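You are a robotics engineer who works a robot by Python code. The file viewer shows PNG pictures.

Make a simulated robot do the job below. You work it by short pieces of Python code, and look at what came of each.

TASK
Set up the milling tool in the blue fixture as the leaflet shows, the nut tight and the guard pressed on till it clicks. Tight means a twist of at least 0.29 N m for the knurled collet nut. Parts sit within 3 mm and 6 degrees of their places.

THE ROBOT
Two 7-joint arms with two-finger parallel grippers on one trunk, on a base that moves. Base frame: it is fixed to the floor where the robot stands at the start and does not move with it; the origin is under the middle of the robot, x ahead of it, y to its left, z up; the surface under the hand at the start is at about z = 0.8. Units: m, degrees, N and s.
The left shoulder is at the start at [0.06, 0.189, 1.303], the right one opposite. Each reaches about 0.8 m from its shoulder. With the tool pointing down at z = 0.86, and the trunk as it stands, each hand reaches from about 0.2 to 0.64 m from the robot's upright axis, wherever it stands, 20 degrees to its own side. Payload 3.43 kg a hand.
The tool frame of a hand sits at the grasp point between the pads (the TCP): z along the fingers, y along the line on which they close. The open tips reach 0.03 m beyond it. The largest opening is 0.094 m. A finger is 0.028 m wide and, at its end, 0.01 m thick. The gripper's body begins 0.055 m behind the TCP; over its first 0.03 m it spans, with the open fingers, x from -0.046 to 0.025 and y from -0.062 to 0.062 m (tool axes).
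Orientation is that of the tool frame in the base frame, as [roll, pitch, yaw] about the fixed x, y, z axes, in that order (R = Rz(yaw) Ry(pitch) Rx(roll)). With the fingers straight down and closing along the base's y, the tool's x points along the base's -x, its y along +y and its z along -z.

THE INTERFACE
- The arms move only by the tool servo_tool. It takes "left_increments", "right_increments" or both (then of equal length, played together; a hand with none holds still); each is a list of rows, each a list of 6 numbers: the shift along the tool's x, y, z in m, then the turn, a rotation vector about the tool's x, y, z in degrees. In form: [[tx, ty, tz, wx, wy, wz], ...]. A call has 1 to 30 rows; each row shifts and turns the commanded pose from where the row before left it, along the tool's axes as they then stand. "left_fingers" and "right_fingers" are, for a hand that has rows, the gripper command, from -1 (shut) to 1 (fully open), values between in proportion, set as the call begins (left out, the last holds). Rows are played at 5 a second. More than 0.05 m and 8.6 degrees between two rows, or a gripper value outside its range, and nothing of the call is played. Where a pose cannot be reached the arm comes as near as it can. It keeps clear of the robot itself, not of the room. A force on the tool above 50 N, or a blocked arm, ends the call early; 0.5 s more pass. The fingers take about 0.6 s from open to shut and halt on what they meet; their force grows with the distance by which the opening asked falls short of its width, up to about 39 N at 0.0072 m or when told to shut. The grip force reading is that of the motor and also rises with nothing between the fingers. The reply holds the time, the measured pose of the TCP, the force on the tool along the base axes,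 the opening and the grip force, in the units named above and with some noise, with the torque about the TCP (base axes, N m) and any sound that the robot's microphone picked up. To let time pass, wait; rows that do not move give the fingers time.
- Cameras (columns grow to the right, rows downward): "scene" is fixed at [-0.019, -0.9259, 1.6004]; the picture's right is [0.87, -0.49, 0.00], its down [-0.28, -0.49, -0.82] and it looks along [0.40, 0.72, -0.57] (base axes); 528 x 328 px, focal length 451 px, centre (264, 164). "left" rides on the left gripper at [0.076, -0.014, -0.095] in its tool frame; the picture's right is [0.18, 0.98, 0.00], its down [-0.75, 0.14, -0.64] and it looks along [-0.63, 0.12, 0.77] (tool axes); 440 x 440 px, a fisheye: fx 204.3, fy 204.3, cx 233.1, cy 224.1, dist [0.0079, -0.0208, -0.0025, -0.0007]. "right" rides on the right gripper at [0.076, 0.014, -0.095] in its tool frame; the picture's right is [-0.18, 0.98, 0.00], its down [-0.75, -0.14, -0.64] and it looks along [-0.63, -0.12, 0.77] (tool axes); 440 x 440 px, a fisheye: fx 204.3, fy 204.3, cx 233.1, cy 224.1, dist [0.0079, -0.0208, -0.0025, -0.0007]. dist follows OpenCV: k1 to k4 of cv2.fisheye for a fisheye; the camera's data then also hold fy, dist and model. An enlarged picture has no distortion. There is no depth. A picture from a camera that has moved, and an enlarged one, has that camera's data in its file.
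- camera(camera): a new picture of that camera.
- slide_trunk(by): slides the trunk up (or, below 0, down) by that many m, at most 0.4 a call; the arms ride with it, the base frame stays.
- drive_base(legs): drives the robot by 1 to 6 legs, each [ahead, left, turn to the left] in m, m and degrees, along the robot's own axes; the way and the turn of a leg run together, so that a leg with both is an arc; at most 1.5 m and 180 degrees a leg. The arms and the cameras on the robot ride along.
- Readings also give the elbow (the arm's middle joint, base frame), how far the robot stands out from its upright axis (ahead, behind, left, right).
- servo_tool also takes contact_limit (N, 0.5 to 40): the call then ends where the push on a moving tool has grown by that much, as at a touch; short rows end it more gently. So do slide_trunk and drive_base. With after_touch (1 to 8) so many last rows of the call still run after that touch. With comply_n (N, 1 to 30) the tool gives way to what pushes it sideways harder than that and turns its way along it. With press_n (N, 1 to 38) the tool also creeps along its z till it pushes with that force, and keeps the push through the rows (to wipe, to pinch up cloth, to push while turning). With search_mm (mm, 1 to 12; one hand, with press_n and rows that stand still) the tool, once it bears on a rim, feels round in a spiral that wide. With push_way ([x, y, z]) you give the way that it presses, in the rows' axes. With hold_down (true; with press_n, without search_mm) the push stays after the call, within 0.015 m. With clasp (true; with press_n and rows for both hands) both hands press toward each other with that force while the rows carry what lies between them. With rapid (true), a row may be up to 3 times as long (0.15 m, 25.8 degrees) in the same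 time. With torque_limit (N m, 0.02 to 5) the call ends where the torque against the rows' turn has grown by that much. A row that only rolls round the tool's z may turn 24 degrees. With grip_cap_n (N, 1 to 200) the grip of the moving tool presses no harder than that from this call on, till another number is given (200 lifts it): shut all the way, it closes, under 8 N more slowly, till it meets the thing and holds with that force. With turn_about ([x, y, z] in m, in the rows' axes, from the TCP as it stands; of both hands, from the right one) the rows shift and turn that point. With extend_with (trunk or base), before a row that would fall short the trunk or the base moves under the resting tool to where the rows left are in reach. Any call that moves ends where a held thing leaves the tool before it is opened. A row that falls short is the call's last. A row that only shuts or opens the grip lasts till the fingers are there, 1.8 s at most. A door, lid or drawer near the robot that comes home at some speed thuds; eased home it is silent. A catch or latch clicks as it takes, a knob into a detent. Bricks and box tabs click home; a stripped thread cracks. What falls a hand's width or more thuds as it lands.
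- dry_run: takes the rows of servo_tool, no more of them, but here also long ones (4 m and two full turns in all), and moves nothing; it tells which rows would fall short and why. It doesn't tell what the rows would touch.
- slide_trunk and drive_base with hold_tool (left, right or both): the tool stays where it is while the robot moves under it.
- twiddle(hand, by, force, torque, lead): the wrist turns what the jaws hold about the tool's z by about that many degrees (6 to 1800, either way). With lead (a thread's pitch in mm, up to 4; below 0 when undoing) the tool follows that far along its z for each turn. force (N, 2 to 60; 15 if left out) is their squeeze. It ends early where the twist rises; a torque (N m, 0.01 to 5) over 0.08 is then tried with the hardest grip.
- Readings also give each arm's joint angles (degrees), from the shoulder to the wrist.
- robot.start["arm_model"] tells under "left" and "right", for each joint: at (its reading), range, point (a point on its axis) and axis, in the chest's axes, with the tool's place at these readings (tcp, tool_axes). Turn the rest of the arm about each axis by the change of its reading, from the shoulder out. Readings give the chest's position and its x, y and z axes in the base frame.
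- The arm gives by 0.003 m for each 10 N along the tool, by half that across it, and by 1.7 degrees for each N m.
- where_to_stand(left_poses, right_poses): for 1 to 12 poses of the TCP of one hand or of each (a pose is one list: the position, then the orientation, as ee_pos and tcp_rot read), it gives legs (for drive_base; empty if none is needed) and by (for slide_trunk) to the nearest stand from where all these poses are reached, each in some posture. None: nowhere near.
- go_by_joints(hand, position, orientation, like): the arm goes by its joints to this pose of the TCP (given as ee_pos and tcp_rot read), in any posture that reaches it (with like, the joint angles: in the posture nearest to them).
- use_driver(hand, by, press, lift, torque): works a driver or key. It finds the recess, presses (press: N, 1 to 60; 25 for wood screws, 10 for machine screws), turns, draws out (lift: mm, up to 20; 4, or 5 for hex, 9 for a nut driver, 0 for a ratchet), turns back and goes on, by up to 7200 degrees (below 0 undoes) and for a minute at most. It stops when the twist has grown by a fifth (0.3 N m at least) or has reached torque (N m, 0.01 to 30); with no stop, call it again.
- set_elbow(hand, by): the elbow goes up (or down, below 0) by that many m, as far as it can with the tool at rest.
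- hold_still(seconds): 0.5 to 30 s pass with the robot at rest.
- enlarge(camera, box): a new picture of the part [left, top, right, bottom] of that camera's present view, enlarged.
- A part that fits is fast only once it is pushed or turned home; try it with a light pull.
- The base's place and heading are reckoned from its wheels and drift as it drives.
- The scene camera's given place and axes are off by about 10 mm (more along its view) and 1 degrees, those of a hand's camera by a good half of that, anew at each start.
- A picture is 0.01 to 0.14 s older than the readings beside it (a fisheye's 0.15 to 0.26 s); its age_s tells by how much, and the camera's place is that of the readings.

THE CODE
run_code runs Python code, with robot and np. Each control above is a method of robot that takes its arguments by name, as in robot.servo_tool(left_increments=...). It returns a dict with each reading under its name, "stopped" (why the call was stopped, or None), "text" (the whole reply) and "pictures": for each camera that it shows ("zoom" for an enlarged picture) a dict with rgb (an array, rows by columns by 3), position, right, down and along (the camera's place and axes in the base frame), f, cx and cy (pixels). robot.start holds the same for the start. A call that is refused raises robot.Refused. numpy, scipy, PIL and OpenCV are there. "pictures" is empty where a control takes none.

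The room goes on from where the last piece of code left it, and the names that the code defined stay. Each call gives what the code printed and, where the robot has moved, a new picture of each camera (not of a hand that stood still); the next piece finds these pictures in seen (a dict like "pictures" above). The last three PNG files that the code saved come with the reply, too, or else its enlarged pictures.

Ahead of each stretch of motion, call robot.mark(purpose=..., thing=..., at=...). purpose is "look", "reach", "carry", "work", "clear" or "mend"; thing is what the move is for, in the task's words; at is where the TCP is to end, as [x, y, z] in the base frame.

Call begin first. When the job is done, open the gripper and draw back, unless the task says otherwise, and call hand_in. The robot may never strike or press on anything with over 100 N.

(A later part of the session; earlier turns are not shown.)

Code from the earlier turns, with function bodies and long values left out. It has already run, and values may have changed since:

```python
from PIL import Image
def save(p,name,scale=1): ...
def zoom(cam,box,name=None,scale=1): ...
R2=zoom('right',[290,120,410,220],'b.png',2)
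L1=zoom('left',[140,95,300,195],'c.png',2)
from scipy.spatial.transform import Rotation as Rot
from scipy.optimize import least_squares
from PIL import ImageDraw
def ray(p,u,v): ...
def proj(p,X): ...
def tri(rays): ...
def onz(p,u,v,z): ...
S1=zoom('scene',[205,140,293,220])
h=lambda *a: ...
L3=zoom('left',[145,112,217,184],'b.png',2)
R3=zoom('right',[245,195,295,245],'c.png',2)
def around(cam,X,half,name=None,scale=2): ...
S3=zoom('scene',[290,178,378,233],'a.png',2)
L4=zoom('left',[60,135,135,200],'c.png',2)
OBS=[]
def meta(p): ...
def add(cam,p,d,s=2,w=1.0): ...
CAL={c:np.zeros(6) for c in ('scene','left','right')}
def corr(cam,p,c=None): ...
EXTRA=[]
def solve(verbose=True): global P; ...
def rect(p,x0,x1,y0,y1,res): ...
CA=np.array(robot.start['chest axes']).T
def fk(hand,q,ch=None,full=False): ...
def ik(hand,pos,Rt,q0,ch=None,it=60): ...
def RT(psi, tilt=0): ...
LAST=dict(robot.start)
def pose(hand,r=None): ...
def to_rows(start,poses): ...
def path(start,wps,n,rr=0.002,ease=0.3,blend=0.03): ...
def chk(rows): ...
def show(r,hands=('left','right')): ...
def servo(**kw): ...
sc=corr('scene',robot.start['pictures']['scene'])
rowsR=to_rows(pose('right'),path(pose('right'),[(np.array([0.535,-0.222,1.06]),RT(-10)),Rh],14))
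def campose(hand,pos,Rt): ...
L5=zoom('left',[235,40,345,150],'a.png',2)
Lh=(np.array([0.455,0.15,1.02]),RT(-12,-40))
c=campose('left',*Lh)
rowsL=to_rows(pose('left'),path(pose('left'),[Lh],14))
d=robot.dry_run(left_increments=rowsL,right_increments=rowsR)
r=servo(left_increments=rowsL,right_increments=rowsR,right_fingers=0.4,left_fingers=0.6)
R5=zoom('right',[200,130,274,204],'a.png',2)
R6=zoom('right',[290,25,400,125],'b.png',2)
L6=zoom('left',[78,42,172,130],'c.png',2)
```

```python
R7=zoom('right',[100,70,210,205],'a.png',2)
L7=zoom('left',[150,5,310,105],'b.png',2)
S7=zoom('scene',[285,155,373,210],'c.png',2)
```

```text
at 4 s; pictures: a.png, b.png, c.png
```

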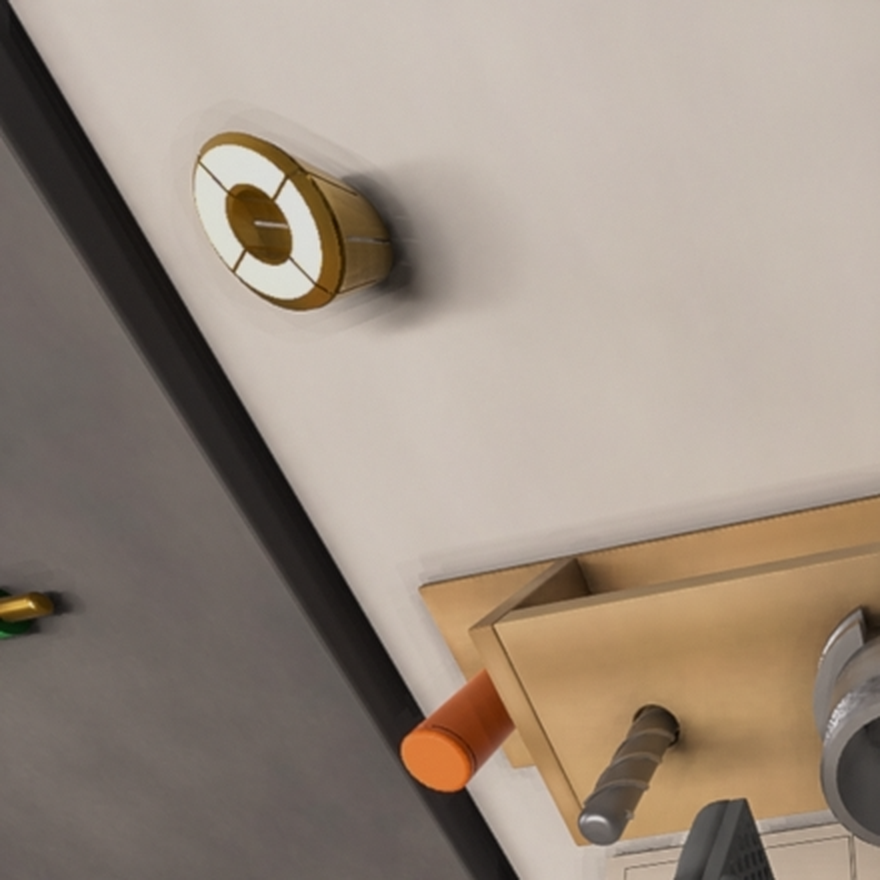

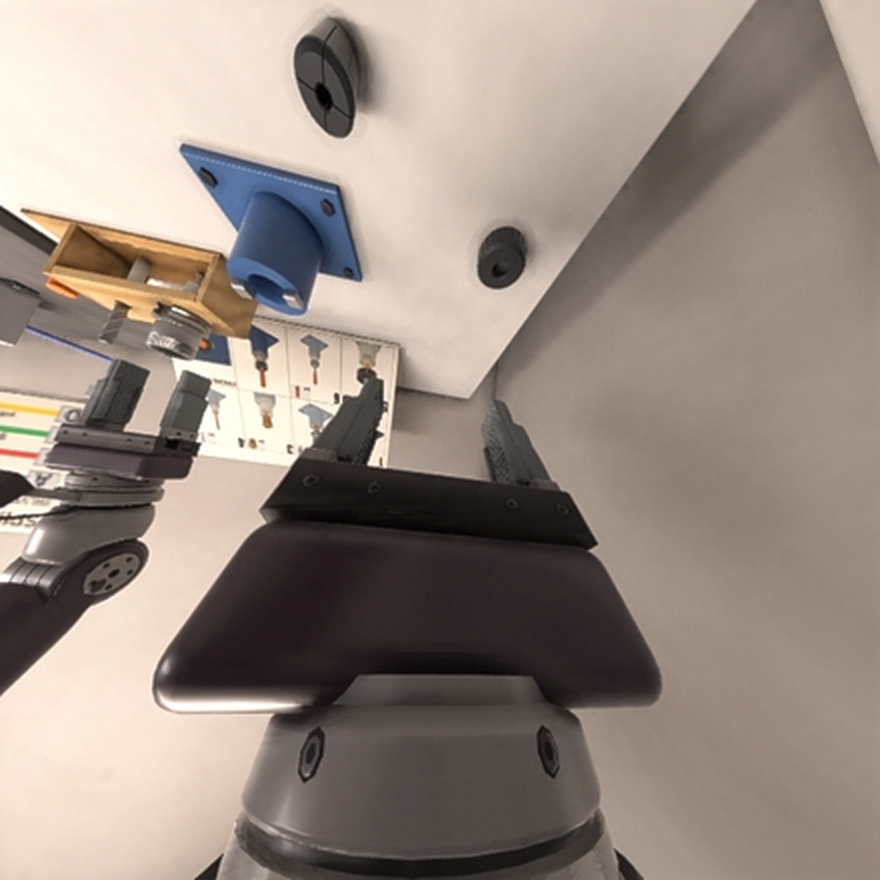

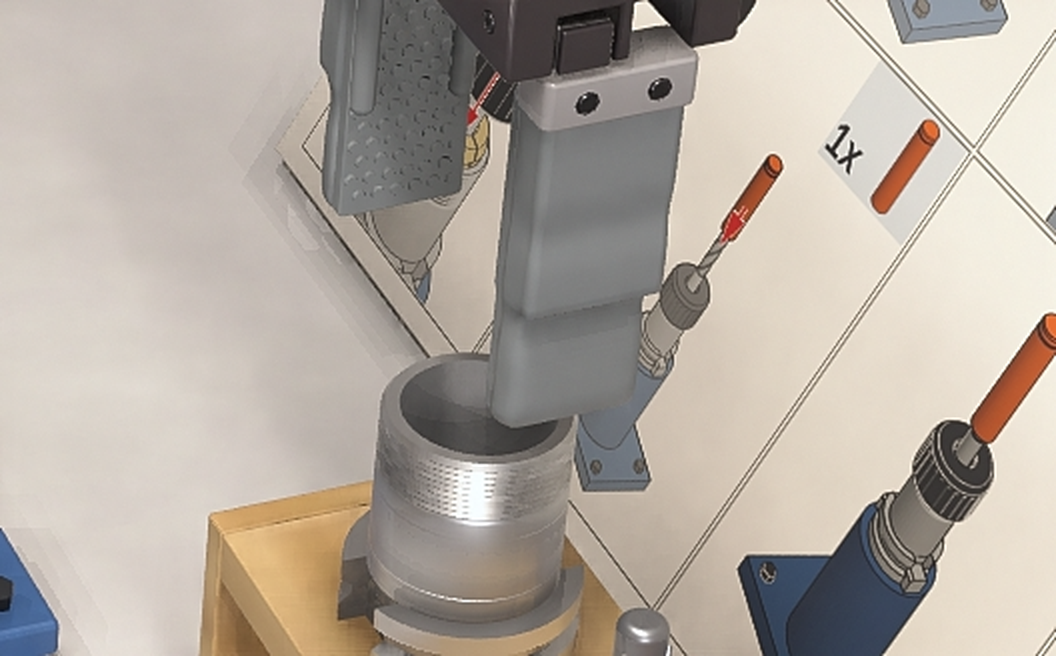

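```python
from scipy.ndimage import map_coordinates, gaussian_filter
def circ(c,rad,a,Rm=None):
    v=np.stack([np.cos(a),np.sin(a),0*a],-1)*np.asarray(rad)[...,None]
    return np.array(c)+(v if Rm is None else v@Rm.T)
def edges(cam,p,c,rad,win=0.002,ang=None,sig=0.8,Rm=None):
    q=corr(cam,p); im=gaussian_filter(np.asarray(p['rgb']).astype(float),(sig,sig,0))
    ang=np.radians(np.arange(0,360,6)) if ang is None else np.radians(ang)
    ds=np.linspace(-win,win,81); out=[]
    for a in ang:
        uv=proj(q,circ(c,rad+ds,np.full(81,a),Rm))
        if uv.min()<1 or uv[:,0].max()>im.shape[1]-2 or uv[:,1].max()>im.shape[0]-2: continue
        pr=np.stack([map_coordinates(im[...,k],[uv[:,1]-0.5,uv[:,0]-0.5],order=3,prefilter=False) for k in range(3)],-1)
        g=np.linalg.norm(np.gradient(pr,axis=0),axis=1); i=np.argmax(g[2:-2])+2
        if 2<i<78: out.append(uv[i])
    return np.array(out)
def fitc(cam,p,c,rad,win=0.002,ang=None,name=None,fixr=False):
    """circle in the level plane z=c[2]; returns centre, radius, centre pixel"""
    c=np.array(c,float); q=corr(cam,p)
    for w in (win,win/2):
        E=edges(cam,p,c,rad,w,ang); Q=np.array([onz(q,u,v,c[2]) for u,v in E])
        s=least_squares(lambda x:(np.hypot(Q[:,0]-x[0],Q[:,1]-x[1])-(rad if fixr else x[2]))*1000,[c[0],c[1],rad],loss='cauchy',f_scale=0.12,x_scale=0.001)
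        c[:2]=s.x[:2]; rad=rad if fixr else s.x[2]
    if name:
        im=Image.fromarray(np.asarray(p['rgb']).astype(np.uint8)); im=im.resize((im.width*2,im.height*2),Image.LANCZOS); d=ImageDraw.Draw(im)
        for u,v in E*2: d.ellipse([u-2,v-2,u+2,v+2],fill='red')
        d.line([tuple(x) for x in proj(q,circ(c,np.full(91,rad),np.linspace(0,2*np.pi,91)))*2],fill='lime')
        im.save(name)
    return c,rad,proj(q,c),float(np.mean(abs(s.fun)<0.3))
add('right',R6,dict(boltFR=(110,431),boltBR=(86,647),keyR=(316,486),keyL=(517,437)))
add('right',R7,dict(gcollet=(259,223),guard=(435,760),cutter=(600,823),cuthole=(657,726),rackc=(420,587),rackTR=(470,630)))
add('left',L6,dict(bcollet=(767,233),boltFR=(489,420),boltFL=(774,495),boltBL=(824,647),rackc=(49,498),rackTR=(100,644),rackTL=(474,716)))
add('left',L7,dict(nut=(500,270)),w=0.5)
OBS[:]=[o for o in OBS if o[2] not in('fixtop','holder','slotA','slotB')]
for cam,p,uv in [('right',R5,(425,600)),('right',R3,(432,605)),('left',L4,(484,611)),('scene',S3,(419,130))]:
    c0=onz(corr(cam,p),uv[0]/2,uv[1]/2,0.927); f=fitc(cam,p,c0,0.0158,0.0015,name='a.png' if p is R5 else None); print(cam,f); add(cam,p,dict(holder=f[2]),s=1,w=1.5)
for cam,p,uv,nm in [('right',R6,(390,467),'b.png'),('left',L6,(636,682),'c.png'),('left',L3,(417,587),None),('scene',S1,(676,281),None)]:
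    c0=onz(corr(cam,p),uv[0]/2,uv[1]/2,0.879); f=fitc(cam,p,c0,0.031,0.003,name=nm); print(cam,f); add(cam,p,dict(fixtop=f[2]),s=1,w=1.5)
solve()
```

```text
right (array([ 0.5523, -0.2201,  0.927 ]), np.float64(0.0159923596583187), array([212.4482, 306.7793]), 1.0)
right (array([ 0.5488, -0.2205,  0.927 ]), np.float64(0.01591078185115436), array([215.7525, 303.9241]), 1.0)
left (array([ 0.549 , -0.2198,  0.927 ]), np.float64(0.015852512243771558), array([242.6634, 306.9487]), 1.0)
scene (array([ 0.5484, -0.2206,  0.927 ]), np.float64(0.01593670730117623), array([209.9609,  66.5768]), 0.9827586206896551)
right (array([ 0.4965, -0.0382,  0.879 ]), np.float64(0.03193777375713752), array([191.3921, 237.6049]), 0.875)
left (array([ 0.5034, -0.0463,  0.879 ]), np.float64(0.032530742371192835), array([319.9019, 344.2595]), 0.7)
left (array([ 0.4937, -0.0398,  0.879 ]), np.float64(0.031709095171875125), array([209.3357, 294.7998]), 0.8103448275862069)
scene (array([ 0.4927, -0.0393,  0.879 ]), np.float64(0.031480833758892164), array([337.6474, 140.3977]), 0.7843137254901961)
scene [-3.1161  4.7637 24.2949] [ 1.0709  0.4643 -0.5133]
left [ 0.3733  0.3688 -7.063 ] [-0.268   0.5703 -0.5426]
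right [ -7.6358   2.8967 -12.5745] [-0.2554  0.0547 -0.1829]
bcollet [0.403  0.0615 0.8411] sd [1.3 3.2 0.9] res [0.5 0.7 0.1 0.1]
boltBL [0.5333 0.003  0.8139] sd [1.5 3.1 1.5] res [0.3 0.3]
boltBR [ 0.5138 -0.099   0.8148] sd [1.1 3.  1. ] res [0.5 0.7 0.5]
boltFL [0.4697 0.0147 0.8144] sd [1.3 3.1 0.9] res [0.4 1.  0.5 0.3]
boltFR [ 0.4508 -0.0868  0.8144] sd [1.1 3.  0.9] res [0.  0.6 0.4 0.5 0.4]
cuthole [ 0.5351 -0.2956  0.8787] sd [0.9 2.7 0.9] res [0.2 0.1 0.1 0.1]
cutter [ 0.5341 -0.2954  0.9356] sd [0.9 2.7 0.9] res [0.5 0.3 0.2 0.6]
fixtop [ 0.4916 -0.042   0.8872] sd [1.  3.  0.9] res [0.1 0.1 0.3 0.4]
gcollet [ 0.404  -0.3343  0.8412] sd [1.  2.7 0.9] res [0.4 0.2 0.9 0.5]
guard [ 0.5215 -0.3648  0.8768] sd [0.9 2.6 0.9] res [0.5 0.3 0.3 0.2]
holder [ 0.5484 -0.2234  0.9353] sd [0.9 2.8 0.9] res [0.2 0.2 0.2 0.2]
keyL [ 0.4951 -0.0188  0.8962] sd [1.1 3.1 0.9] res [0.7 0.7 0.5 0.9]
keyR [ 0.4864 -0.065   0.8958] sd [1.1 3.  0.9] res [0.5 0.7 0.2]
lf1 [ 0.6607 -0.2962  0.8818] sd [1.  2.7 1.1] res [0.2 0.3 0.1]
lf2 [ 0.6476 -0.3671  0.8812] sd [1.  2.7 1.1] res [0.1 0.3 0.2]
lf3 [ 0.6258 -0.363   0.8427] sd [1.  2.7 1.1] res [0.1 0.1 0.1]
lf4 [ 0.6391 -0.2919  0.843 ] sd [1.  2.7 1.1] res [0.3 0.3 0.2]
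nut [0.5108 0.1867 0.8245] sd [1.5 3.4 1.5] res [0.4 0.4 0.2 0.5]
rackTL [ 0.524  -0.1673  0.8786] sd [0.9 2.9 0.9] res [0.1 0.3 0.2 0.2]
rackTR [ 0.4939 -0.3283  0.8786] sd [0.8 2.7 0.8] res [0.5 0.4 0.3 0.1 0.7]
rackTRb [ 0.5612 -0.3415  0.8787] sd [1.  2.7 0.9] res [0.1 0.1]
rackc [ 0.4849 -0.379   0.8054] sd [0.9 2.6 0.9] res [0.4 0.3 0.2 0.2 0.1]
at 4 s; pictures: a.png, b.png, c.png
```

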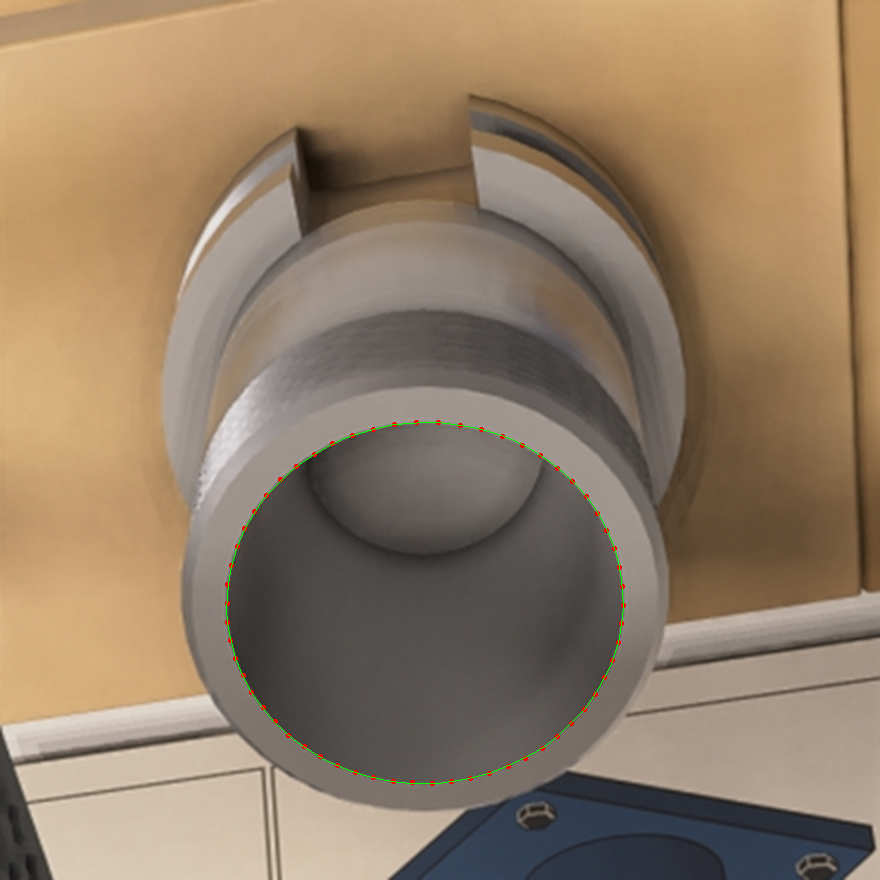

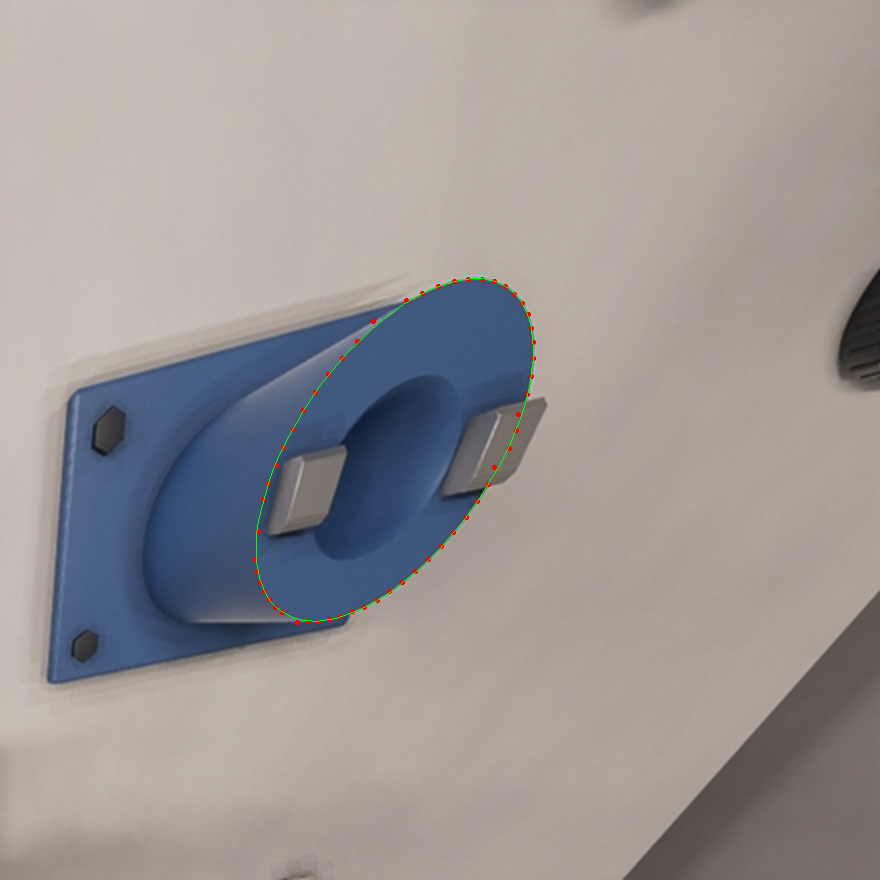

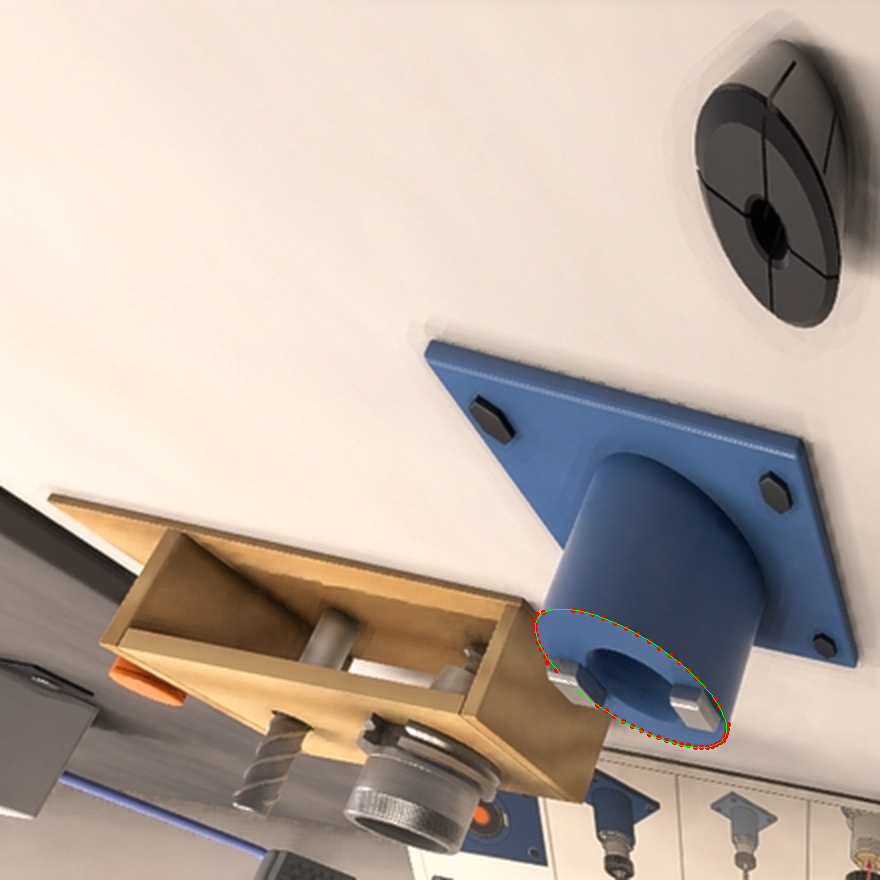

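```python
def draw(cam,p,name,pts=(),lines=(),s=2,raw=False):
    q=p if raw else corr(cam,p)
    im=Image.fromarray(np.asarray(p['rgb']).astype(np.uint8)); im=im.resize((im.width*s,im.height*s),Image.LANCZOS); d=ImageDraw.Draw(im)
    for X in pts:
        u,v=proj(q,X)*s; d.line([u-5,v,u+5,v],fill='red'); d.line([u,v-5,u,v+5],fill='red')
    for Ln in lines: d.line([tuple(x) for x in proj(q,np.array(Ln))*s],fill='lime')
    im.save(name)
def fingerlines(hand,gap=None):
    p0,R0=pose(hand); g=(LAST[hand+'_finger_gap'] if gap is None else gap)/2
    return [[p0+R0@np.array(v) for v in [(0.014,s*g,-0.02),(0.014,s*g,0.03),(-0.014,s*g,0.03),(-0.014,s*g,-0.02)]] for s in (1,-1)]
R8=zoom('right',[160,150,330,270]); draw('right',R8,'a.png',lines=fingerlines('right'))
L8=zoom('left',[135,150,325,270]); draw('left',L8,'b.png',lines=fingerlines('left'))
draw('scene',S7,'c.png',lines=fingerlines('right'))
```

```text
at 4 s; pictures: a.png, b.png, c.png
```

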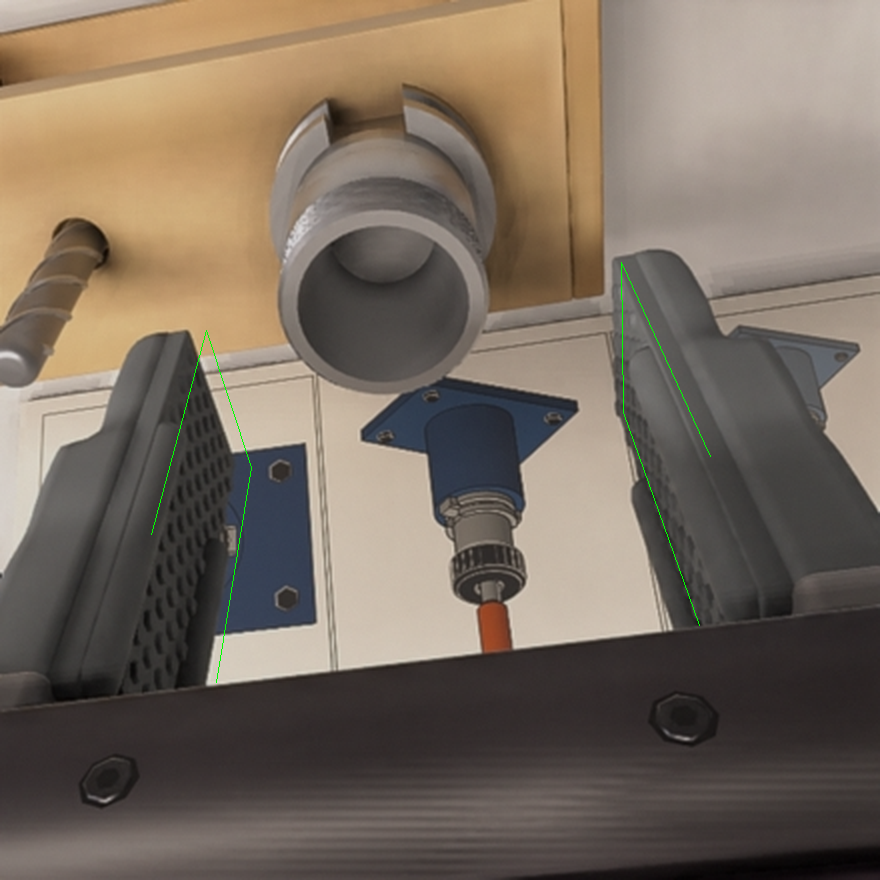

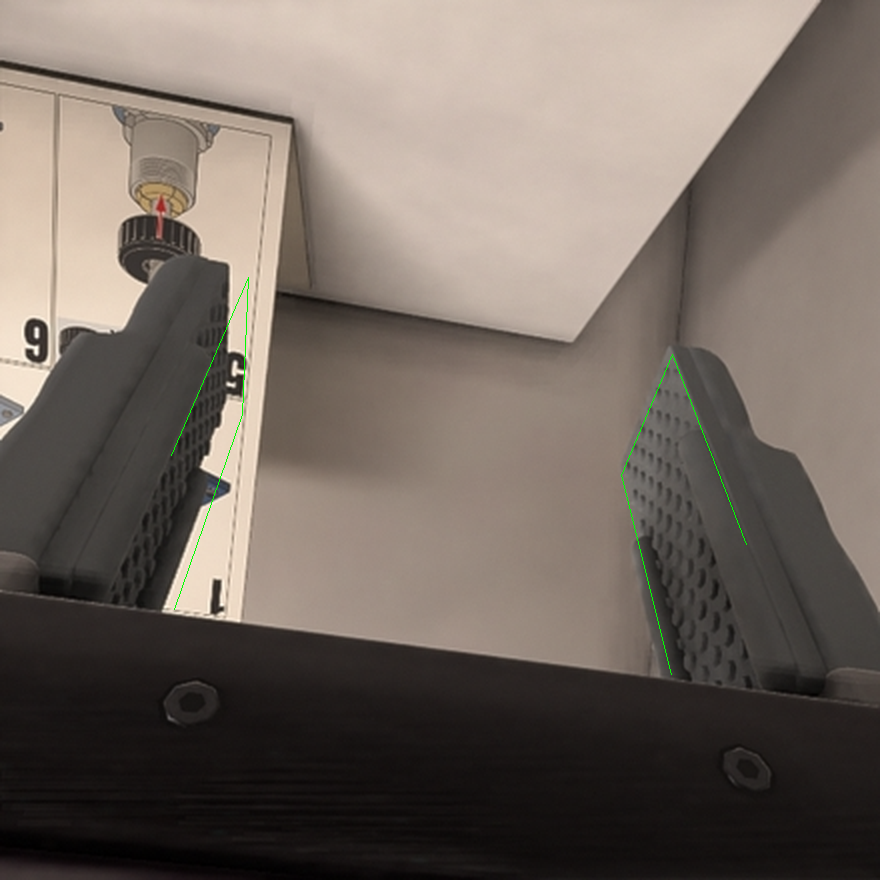

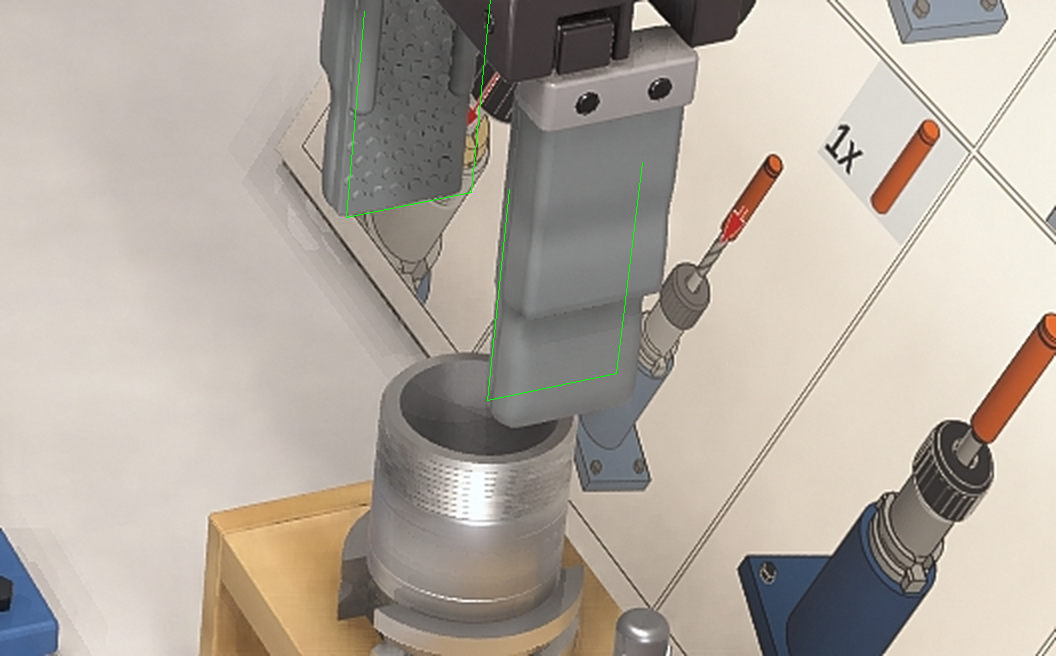

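```python
FIX=[]
def addfix(cam,p,hand,d,s=2):
    p0,R0=pose(hand); g=LAST[hand+'_finger_gap']/2
    for (sx,sy),(u,v) in d.items(): FIX.append((cam,meta(p),p0,R0,g,sx,sy,u/s,v/s,0.0004 if cam==hand else 0.001))
addfix('right',R8,'right',{(1,1):(614,258),(-1,1):(616,412),(1,-1):(189,331),(-1,-1):(232,462)})
addfix('left',L8,'left',{(1,-1):(228,263),(-1,-1):(227,402),(1,1):(672,346),(-1,1):(622,472)})
addfix('scene',S7,'right',{(1,1):(339,215),(-1,1):(461,193)})
VIEW={}
def vkey(cam,p): return (cam,)+tuple(np.round(p['position'],3))
def solve(verbose=True,only=None):
    global P,FG
    names=sorted({o[2] for o in OBS}); names=[n for n in names if sum(o[2]==n for o in OBS)>=2]
    X0=[tri([ray(corr(o[0],o[1]),o[3],o[4]) for o in OBS if o[2]==n])[0] for n in names]
    cams=['scene','left','right']; views=sorted({vkey(o[0],o[1]) for o in OBS if o[0]!='scene'})
    sig={'scene':np.array([.008,.008,.02,.015,.015,.015]),'left':np.array([.004,.004,.008]+[.008]*3),'right':np.array([.004,.004,.008]+[.008]*3)}
    sv=np.array([.0007]*3+[.002]*3); n0=21+6*len(views)
    def unpack(x): return {c:x[6*i:6*i+6] for i,c in enumerate(cams)},x[18:21],{v:x[21+6*i:27+6*i] for i,v in enumerate(views)},{n:x[n0+3*i:n0+3+3*i] for i,n in enumerate(names)}
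    def prep(cam,p,u,v):
        q=corr(cam,p,np.zeros(6)); Rm=np.array([q['right'],q['down'],q['along']]).T; o,d=ray(q,u,v); return o,Rm,Rm.T@d
    ob=[o for o in OBS if o[2] in names]; pre=[prep(o[0],o[1],o[3],o[4]) for o in ob]
    O_=np.array([a[0] for a in pre]);R_=np.array([a[1] for a in pre]);D_=np.array([a[2] for a in pre]);W_=np.array([o[5] for o in ob])
    vk=[vkey(o[0],o[1]) for o in ob]; pf=[prep(f[0],f[1],f[7],f[8]) for f in FIX]; z6=np.zeros(6)
    def ores(C,V,Q):
        c=np.array([C[o[0]]+V.get(k,z6) for o,k in zip(ob,vk)])
        o=O_+np.einsum('nij,nj->ni',R_,c[:,:3]); d=np.einsum('nij,nj->ni',R_,Rot.from_rotvec(c[:,3:]).apply(D_))
        D=np.array([Q[o_[2]] for o_ in ob])-o
        return D-d*(D*d).sum(1)[:,None]
    def fres(C,G):
        r=[]
        for f,(o,Rm,d) in zip(FIX,pf):
            c=C[f[0]]; o=o+Rm@c[:3]; d=Rm@Rot.from_rotvec(c[3:]).apply(d)
            D=f[2]+f[3]@np.array([f[5]*(0.014+G[0]),f[6]*(f[4]+G[1]),0.03+G[2]])-o
            r.append((D-d*(D@d))/f[9])
        return np.array(r)
    def res(x):
        C,G,V,Q=unpack(x)
        r=[(ores(C,V,Q)/0.0004*W_[:,None]).ravel(),fres(C,G).ravel(),G/0.0006]+[C[c]/sig[c] for c in cams]+[V[v]/sv for v in views]+[np.atleast_1d(f(Q)) for f in EXTRA]
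        return np.concatenate(r)
    x0=np.concatenate([CAL[c] for c in cams]+[np.zeros(3)]+[VIEW.get(v,z6) for v in views]+X0)
    s=least_squares(res,x0,x_scale=0.001,loss='soft_l1',f_scale=2,max_nfev=60)
    C,FG,V,P=unpack(s.x); CAL.update(C); VIEW.update(V)
    sd=np.sqrt(np.diag(np.linalg.inv(s.jac.T@s.jac)))
    if verbose:
        for c in cams: print(c,C[c][:3]*1000,np.degrees(C[c][3:]))
        for v in views: print(v[0],np.array(v[1:]),np.round(V[v][:3]*1000,1),np.round(np.degrees(V[v][3:]),2))
        print('finger',FG*1000,np.round(np.linalg.norm(fres(C,FG),axis=1),1))
        E=np.linalg.norm(ores(C,V,P),axis=1)*1000
        for i,n in enumerate(names):
            if only is None or n in only: print(n,P[n],'sd',np.round(sd[n0+3*i:n0+3+3*i]*1000,1),'res',np.round([e for e,o in zip(E,ob) if o[2]==n],1))
solve()
q=corr('right',R5); zt=P['cuthole'][2]
A=onz(q,297/2,127/2,zt);B=onz(q,469/2,94/2,zt); print(A,B,np.linalg.norm(A-B),np.degrees(np.arctan2(*(B-A)[1::-1]))-90)
print('holder here',fitc('right',R5,P['holder'],0.016,0.002), 'mid',(A+B)/2)
print('keys',np.degrees(np.arctan2(*(P['keyL']-P['keyR'])[1::-1])),np.degrees(np.arctan2(*(P['boltFL']-P['boltFR']+P['boltBL']-P['boltBR'])[1::-1])))
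```

```text
scene [-3.2093  2.8129 25.958 ] [ 1.0062  0.53   -0.3735]
left [ 2.136   2.0622 -3.7137] [-0.0969  0.4729 -0.4893]
right [ -4.7019   3.6275 -11.0884] [-0.1054 -0.1554 -0.1948]
left [0.333 0.044 1.256] [-0.3  0.5 -0.3] [-0.03  0.   -0.  ]
left [0.333 0.161 1.048] [-0.1 -1.  -0.1] [ 0.05 -0.01  0.02]
right [ 0.25  -0.243  1.255] [ 0.2  0.4 -0.2] [-0.07  0.02  0.09]
right [ 0.476 -0.191  1.084] [-0.   0.2  0.4] [ 0.03 -0.02 -0.05]
finger [-0.2041  0.7158 -0.1399] [0.3 1.3 1.1 1.5 1.  1.3 0.1 1.5 0.6 0.7]
bcollet [0.4053 0.063  0.8404] sd [1.1 0.6 1.1] res [0.6 0.8 0.2 0. ]
boltBL [0.5354 0.0042 0.813 ] sd [1.3 0.7 1.5] res [0.2 0.2]
boltBR [ 0.5156 -0.0978  0.814 ] sd [1.  0.6 1.1] res [0.4 0.6 0.4]
boltFL [0.4719 0.016  0.8135] sd [1.1 0.6 1.1] res [0.3 1.  0.4 0.4]
boltFR [ 0.4527 -0.0854  0.8135] sd [1.  0.6 1. ] res [0.  0.5 0.5 0.3 0.4]
cuthole [ 0.5369 -0.2943  0.8777] sd [0.9 0.7 1.1] res [0.1 0.  0.1 0.1]
cutter [ 0.5361 -0.294   0.9345] sd [0.9 0.6 1.1] res [0.5 0.2 0.2 0.6]
fixtop [ 0.4938 -0.0407  0.8863] sd [0.9 0.5 1. ] res [0.1 0.2 0.2 0.3]
gcollet [ 0.4055 -0.3329  0.8405] sd [1.  0.8 1.1] res [0.4 0.4 0.7 0.4]
guard [ 0.5232 -0.3636  0.8758] sd [1.  0.8 1.1] res [0.4 0.4 0.2 0.3]
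holder [ 0.5505 -0.2219  0.9342] sd [0.8 0.5 1. ] res [0.1 0.2 0.2 0.1]
keyL [ 0.4973 -0.0174  0.8953] sd [0.9 0.6 1. ] res [0.8 0.6 0.5 0.7]
keyR [ 0.4886 -0.0635  0.8948] sd [0.9 0.6 1. ] res [0.5 0.7 0.2]
lf1 [ 0.6626 -0.2952  0.8805] sd [1.  0.8 1.2] res [0.2 0.3 0.1]
lf2 [ 0.6494 -0.3662  0.8799] sd [1.1 0.9 1.2] res [0.1 0.4 0.2]
lf3 [ 0.6275 -0.3621  0.8414] sd [1.1 0.9 1.2] res [0.1 0.1 0. ]
lf4 [ 0.6409 -0.2909  0.8417] sd [1.1 0.8 1.2] res [0.3 0.3 0.1]
nut [0.5133 0.1877 0.8237] sd [1.3 1.  1.4] res [0.4 0.3 0.3 0.8]
rackTL [ 0.526  -0.1659  0.8776] sd [0.9 0.6 1. ] res [0.1 0.4 0.2 0.3]
rackTR [ 0.4956 -0.327   0.8775] sd [0.9 0.7 1. ] res [0.4 0.4 0.3 0.1 0.5]
rackTRb [ 0.5628 -0.3404  0.8776] sd [1.  0.8 1.1] res [0.1 0.1]
rackc [ 0.4862 -0.3778  0.8044] sd [1.1 0.8 1.2] res [0.4 0.4 0.4 0.4 0.2]
[ 0.5262 -0.2256  0.8777] [ 0.5292 -0.2093  0.8777] 0.016524280157333922 -10.206508892322788
holder here (array([ 0.5503, -0.2218,  0.9342]), np.float64(0.016112822882511695), array([212.4365, 306.8381]), 1.0) mid [ 0.5277 -0.2174  0.8777]
keys 79.31291068413833 79.15918104838184
at 4 s; pictures: none, as the robot has not moved
```

```python
def go(hand,wps,n,fingers=None,rr=0.002,blend=0.03,**kw):
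    st=pose(hand); rows=to_rows(st,path(st,wps,n,rr=rr,blend=blend)); a=chk(rows)
    assert a[0]<0.05 and a[1]<8.6,a
    k={hand+'_increments':rows}
    if fingers is not None: k[hand+'_fingers']=fingers
    return servo(**k,**kw)
def grip(hand,f,n=3,**kw): return servo(**{hand+'_increments':[[0]*6]*n,hand+'_fingers':f},**kw)
robot.mark(purpose='reach',thing='tool holder',at=[0.5503,-0.2218,0.930])
r=go('right',[(np.array([0.5503,-0.2218,0.930]),RT(-10.5))],6)
if r['stopped'] is None: r=grip('right',-1,2)
R9=zoom('right',[175,150,315,290],'a.png',2)
```

```text
t 5.5 stopped: None
right [0.5469, -0.223, 0.9286] [179.9, -0.1, 169.5] F [-1.0, -0.8, 0.5] T [0.02, -0.02, 0.01] gap 0.066 0.2 q [4.0, 71.6, 10.0, 66.0, 0.1, 32.4, 6.4]
  > right joints allow a turn about the tool's z of: [160.0, -180.0]
t 6.5 stopped: None
right [0.5467, -0.2232, 0.9286] [-179.9, -0.2, 169.5] F [-0.8, -0.2, 0.7] T [-0.01, -0.08, 0.03] gap 0.04 39.3 q [4.0, 71.8, 9.9, 65.8, -0.1, 32.7, 6.5]
  > right joints allow a turn about the tool's z of: [160.0, -180.0]
at 7 s; pictures: scene, right, a.png
```

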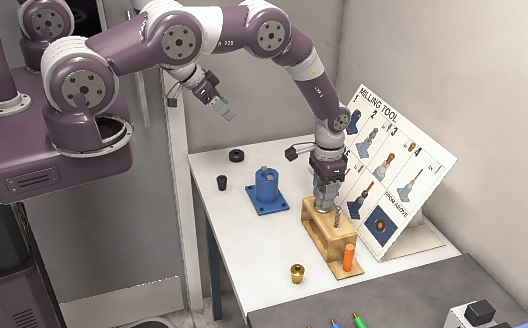

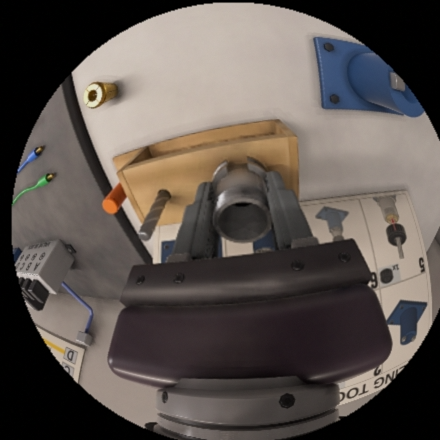

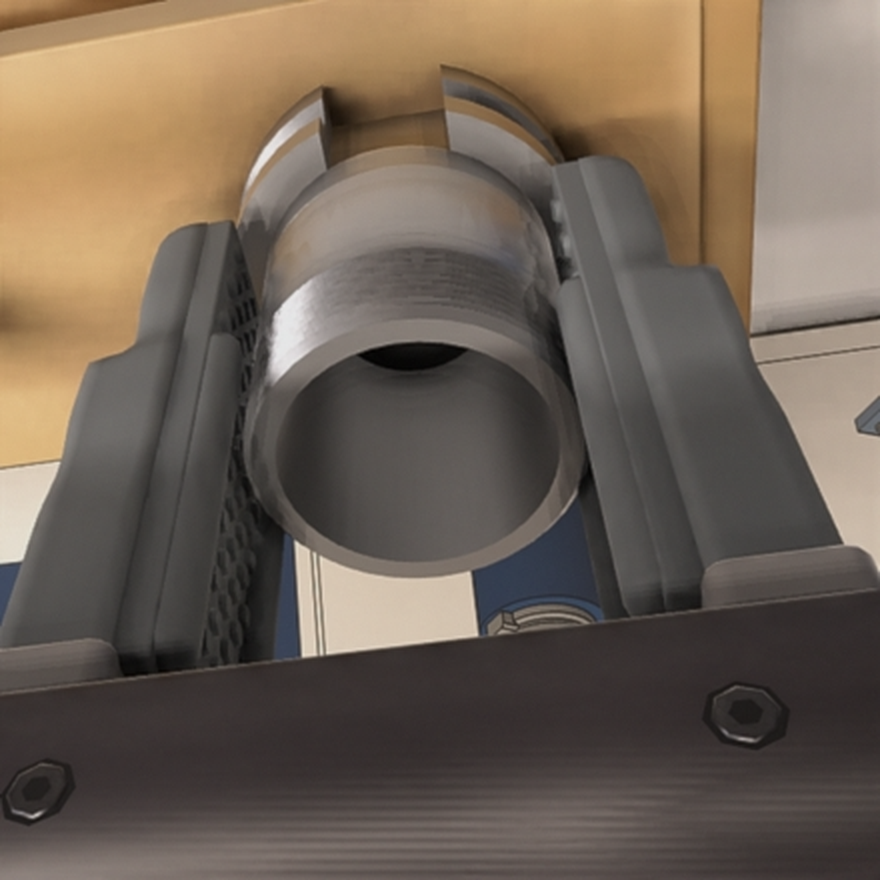

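```python
f=fitc('right',R9,onz(corr('right',R9),418/2,450/2,0.9342),0.016,0.0015,name='a.png'); print(f)
p0,R0=pose('right'); print('in tool',R0.T@(f[0]-p0))
R10=zoom('right',[75,70,200,250],'b.png',2)
R11=zoom('right',[305,25,425,125],'c.png',2)
print(LAST['chest position'],LAST['chest axes'])
for rr_ in (robot.start,r):
    ch=np.array(rr_['chest position']); CA_=CA; CA=np.array(rr_['chest axes']).T
    print(fk('right',rr_['right_joint angles'],ch)[0]-rr_['right_ee_pos'],fk('left',rr_['left_joint angles'],ch)[0]-rr_['left_ee_pos'],rr_['left_ee_pos']); CA=CA_
```

```text
(array([ 0.5491, -0.2219,  0.9342]), np.float64(0.015730441934833295), array([208.6744, 230.3511]), 1.0)
in tool [-0.0021  0.0017 -0.0056]
[0.0017, -0.0001, 1.3063] [[1.0, -0.0001, -0.0019], [0.0001, 1.0, 0.0003], [0.0019, -0.0003, 1.0]]
[-0.0016  0.0001 -0.0003] [-0.0033 -0.0004  0.0002] [0.4107, 0.0606, 1.1599]
[-0.0012  0.0007  0.0016] [-0.0025  0.0006  0.0002] [0.4528, 0.1501, 1.0221]
at 7 s; pictures: a.png, b.png, c.png
```

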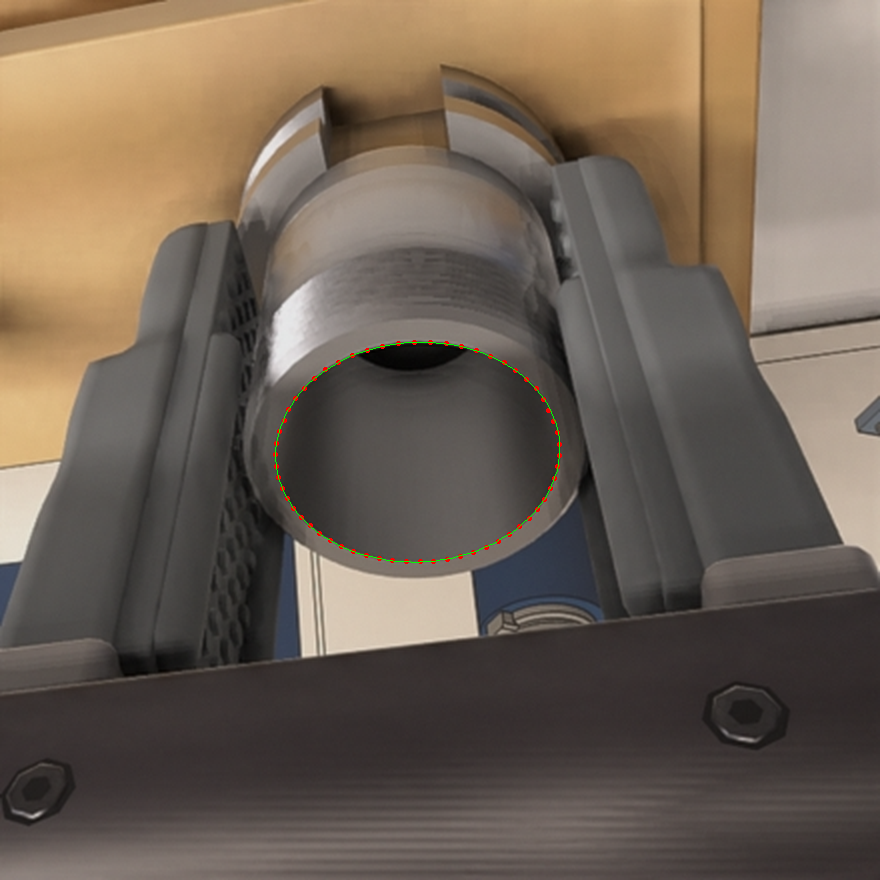

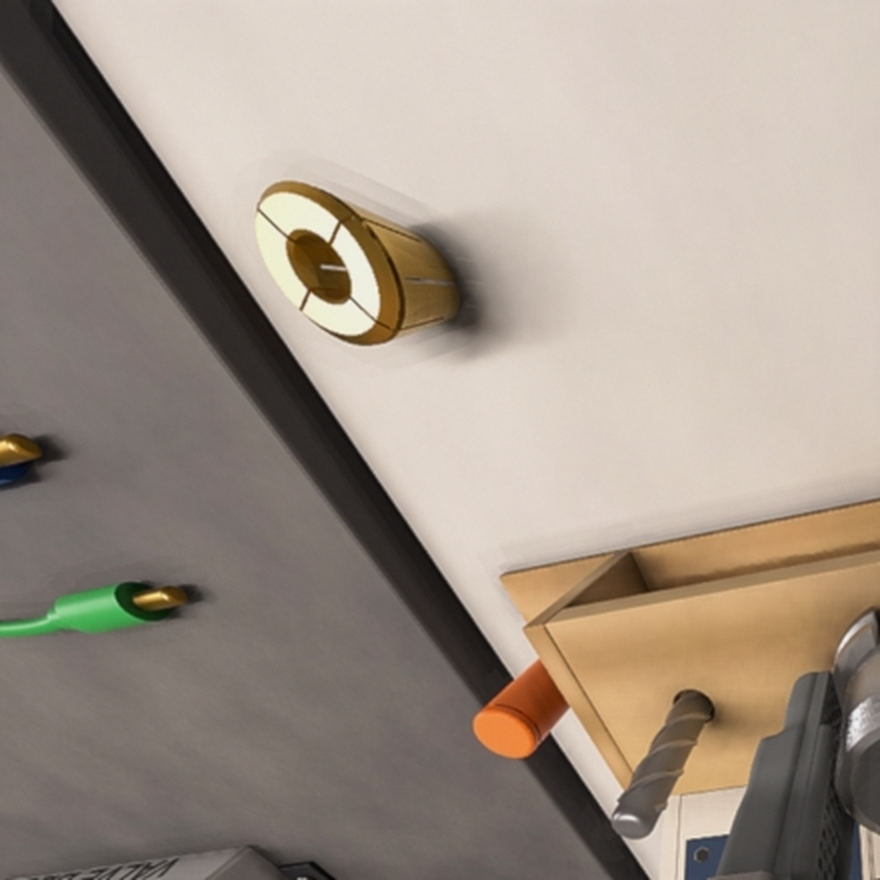

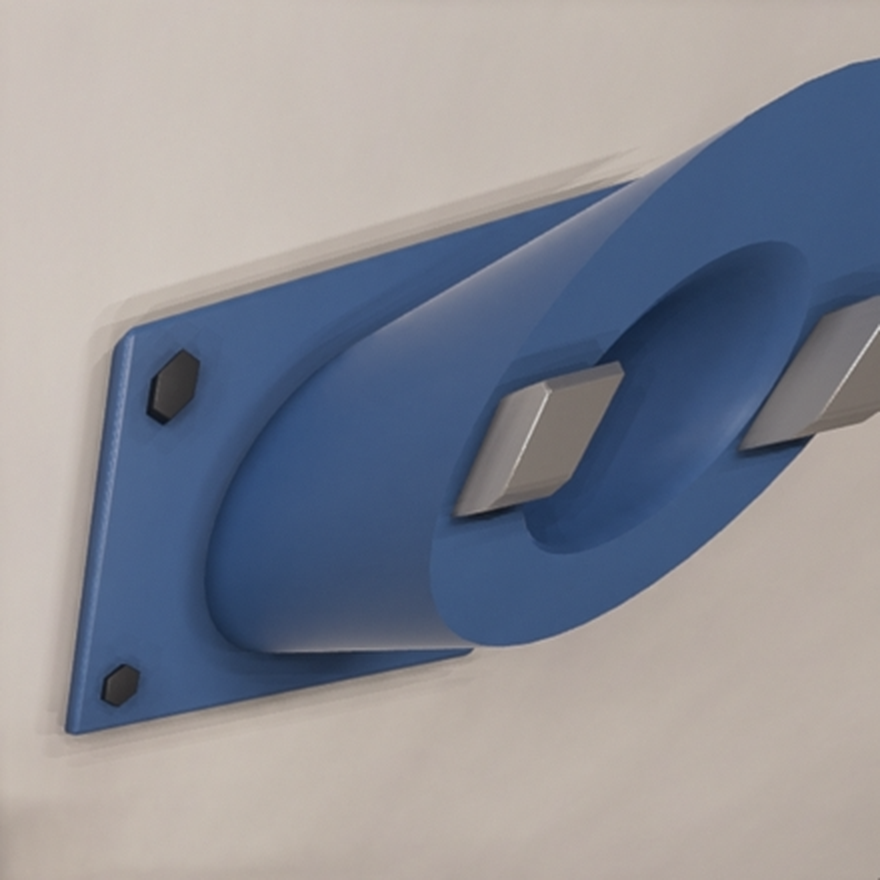

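```python
def intool(p,rr_,hand):
    p0,R0=pose(hand,rr_); return R0.T@(p['position']-p0),R0.T@p['right'],R0.T@p['along']
print(intool(robot.start['pictures']['right'],robot.start,'right'))
print(intool(R9,LAST,'right')); print(intool(r['pictures']['right'],r,'right'))
f_=FIX[0]; print(f_[3].T@(f_[1]['position']-f_[2]),f_[3].T@f_[1]['right'],f_[3].T@f_[1]['along'])
f_=FIX[4]; print(f_[3].T@(f_[1]['position']-f_[2]),f_[3].T@f_[1]['right'],f_[3].T@f_[1]['along'])
print(intool(robot.start['pictures']['left'],robot.start,'left'))
draw('right',R9,'a.png',lines=fingerlines('right'))
```

```text
(array([ 0.0752,  0.0128, -0.0929]), array([-0.1846,  0.9828, -0.0002]), array([-0.6304, -0.1182,  0.7671]))
(array([ 0.075 ,  0.0146, -0.0945]), array([-0.1842,  0.9829, -0.0011]), array([-0.6297, -0.1172,  0.768 ]))
Traceback (most recent call last):
  File "code21", line 5, in <module>
    print(intool(R9,LAST,'right')); print(intool(r['pictures']['right'],r,'right'))
                                                 ~~~~~~~~~~~~~^^^^^^^^^
KeyError: 'right'
at 7 s; pictures: none, as the robot has not moved
```

```python
f_=FIX[0]; print(f_[3].T@(f_[1]['position']-f_[2]),f_[3].T@f_[1]['right'],f_[3].T@f_[1]['along'])
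f_=FIX[4]; print(f_[3].T@(f_[1]['position']-f_[2]),f_[3].T@f_[1]['right'],f_[3].T@f_[1]['along'])
print(intool(robot.start['pictures']['left'],robot.start,'left'))
lp=robot.camera(camera='left')['pictures']['left']; print(intool(lp,LAST,'left'),lp['position'],L8['position'],lp['along'],L8['along'])
print(seen['right']['position'] if 'right' in seen else None,R9['position'],R10['position'])
draw('right',R9,'a.png',lines=fingerlines('right'))
```

```text
[ 0.0762  0.0132 -0.0945] [-0.1824  0.9832  0.002 ] [-0.6304 -0.1183  0.7672]
[ 0.076  -0.0151 -0.0961] [0.1841 0.9829 0.0001] [-0.6314  0.1181  0.7664]
(array([ 0.0777, -0.0163, -0.0961]), array([ 0.1856,  0.9826, -0.0003]), array([-0.6326,  0.1197,  0.7651]))
(array([ 0.0769, -0.0154, -0.0959]), array([ 0.185 ,  0.9828, -0.0013]), array([-0.6316,  0.1199,  0.7659])) [0.3318 0.1604 1.0464] [0.3332 0.1608 1.0477] [ 0.9792 -0.0879 -0.1829] [ 0.9789 -0.0897 -0.1834]
[ 0.476  -0.1951  1.0233] [ 0.476  -0.1951  1.0233] [ 0.476  -0.1951  1.0233]
at 7 s; pictures: a.png
```

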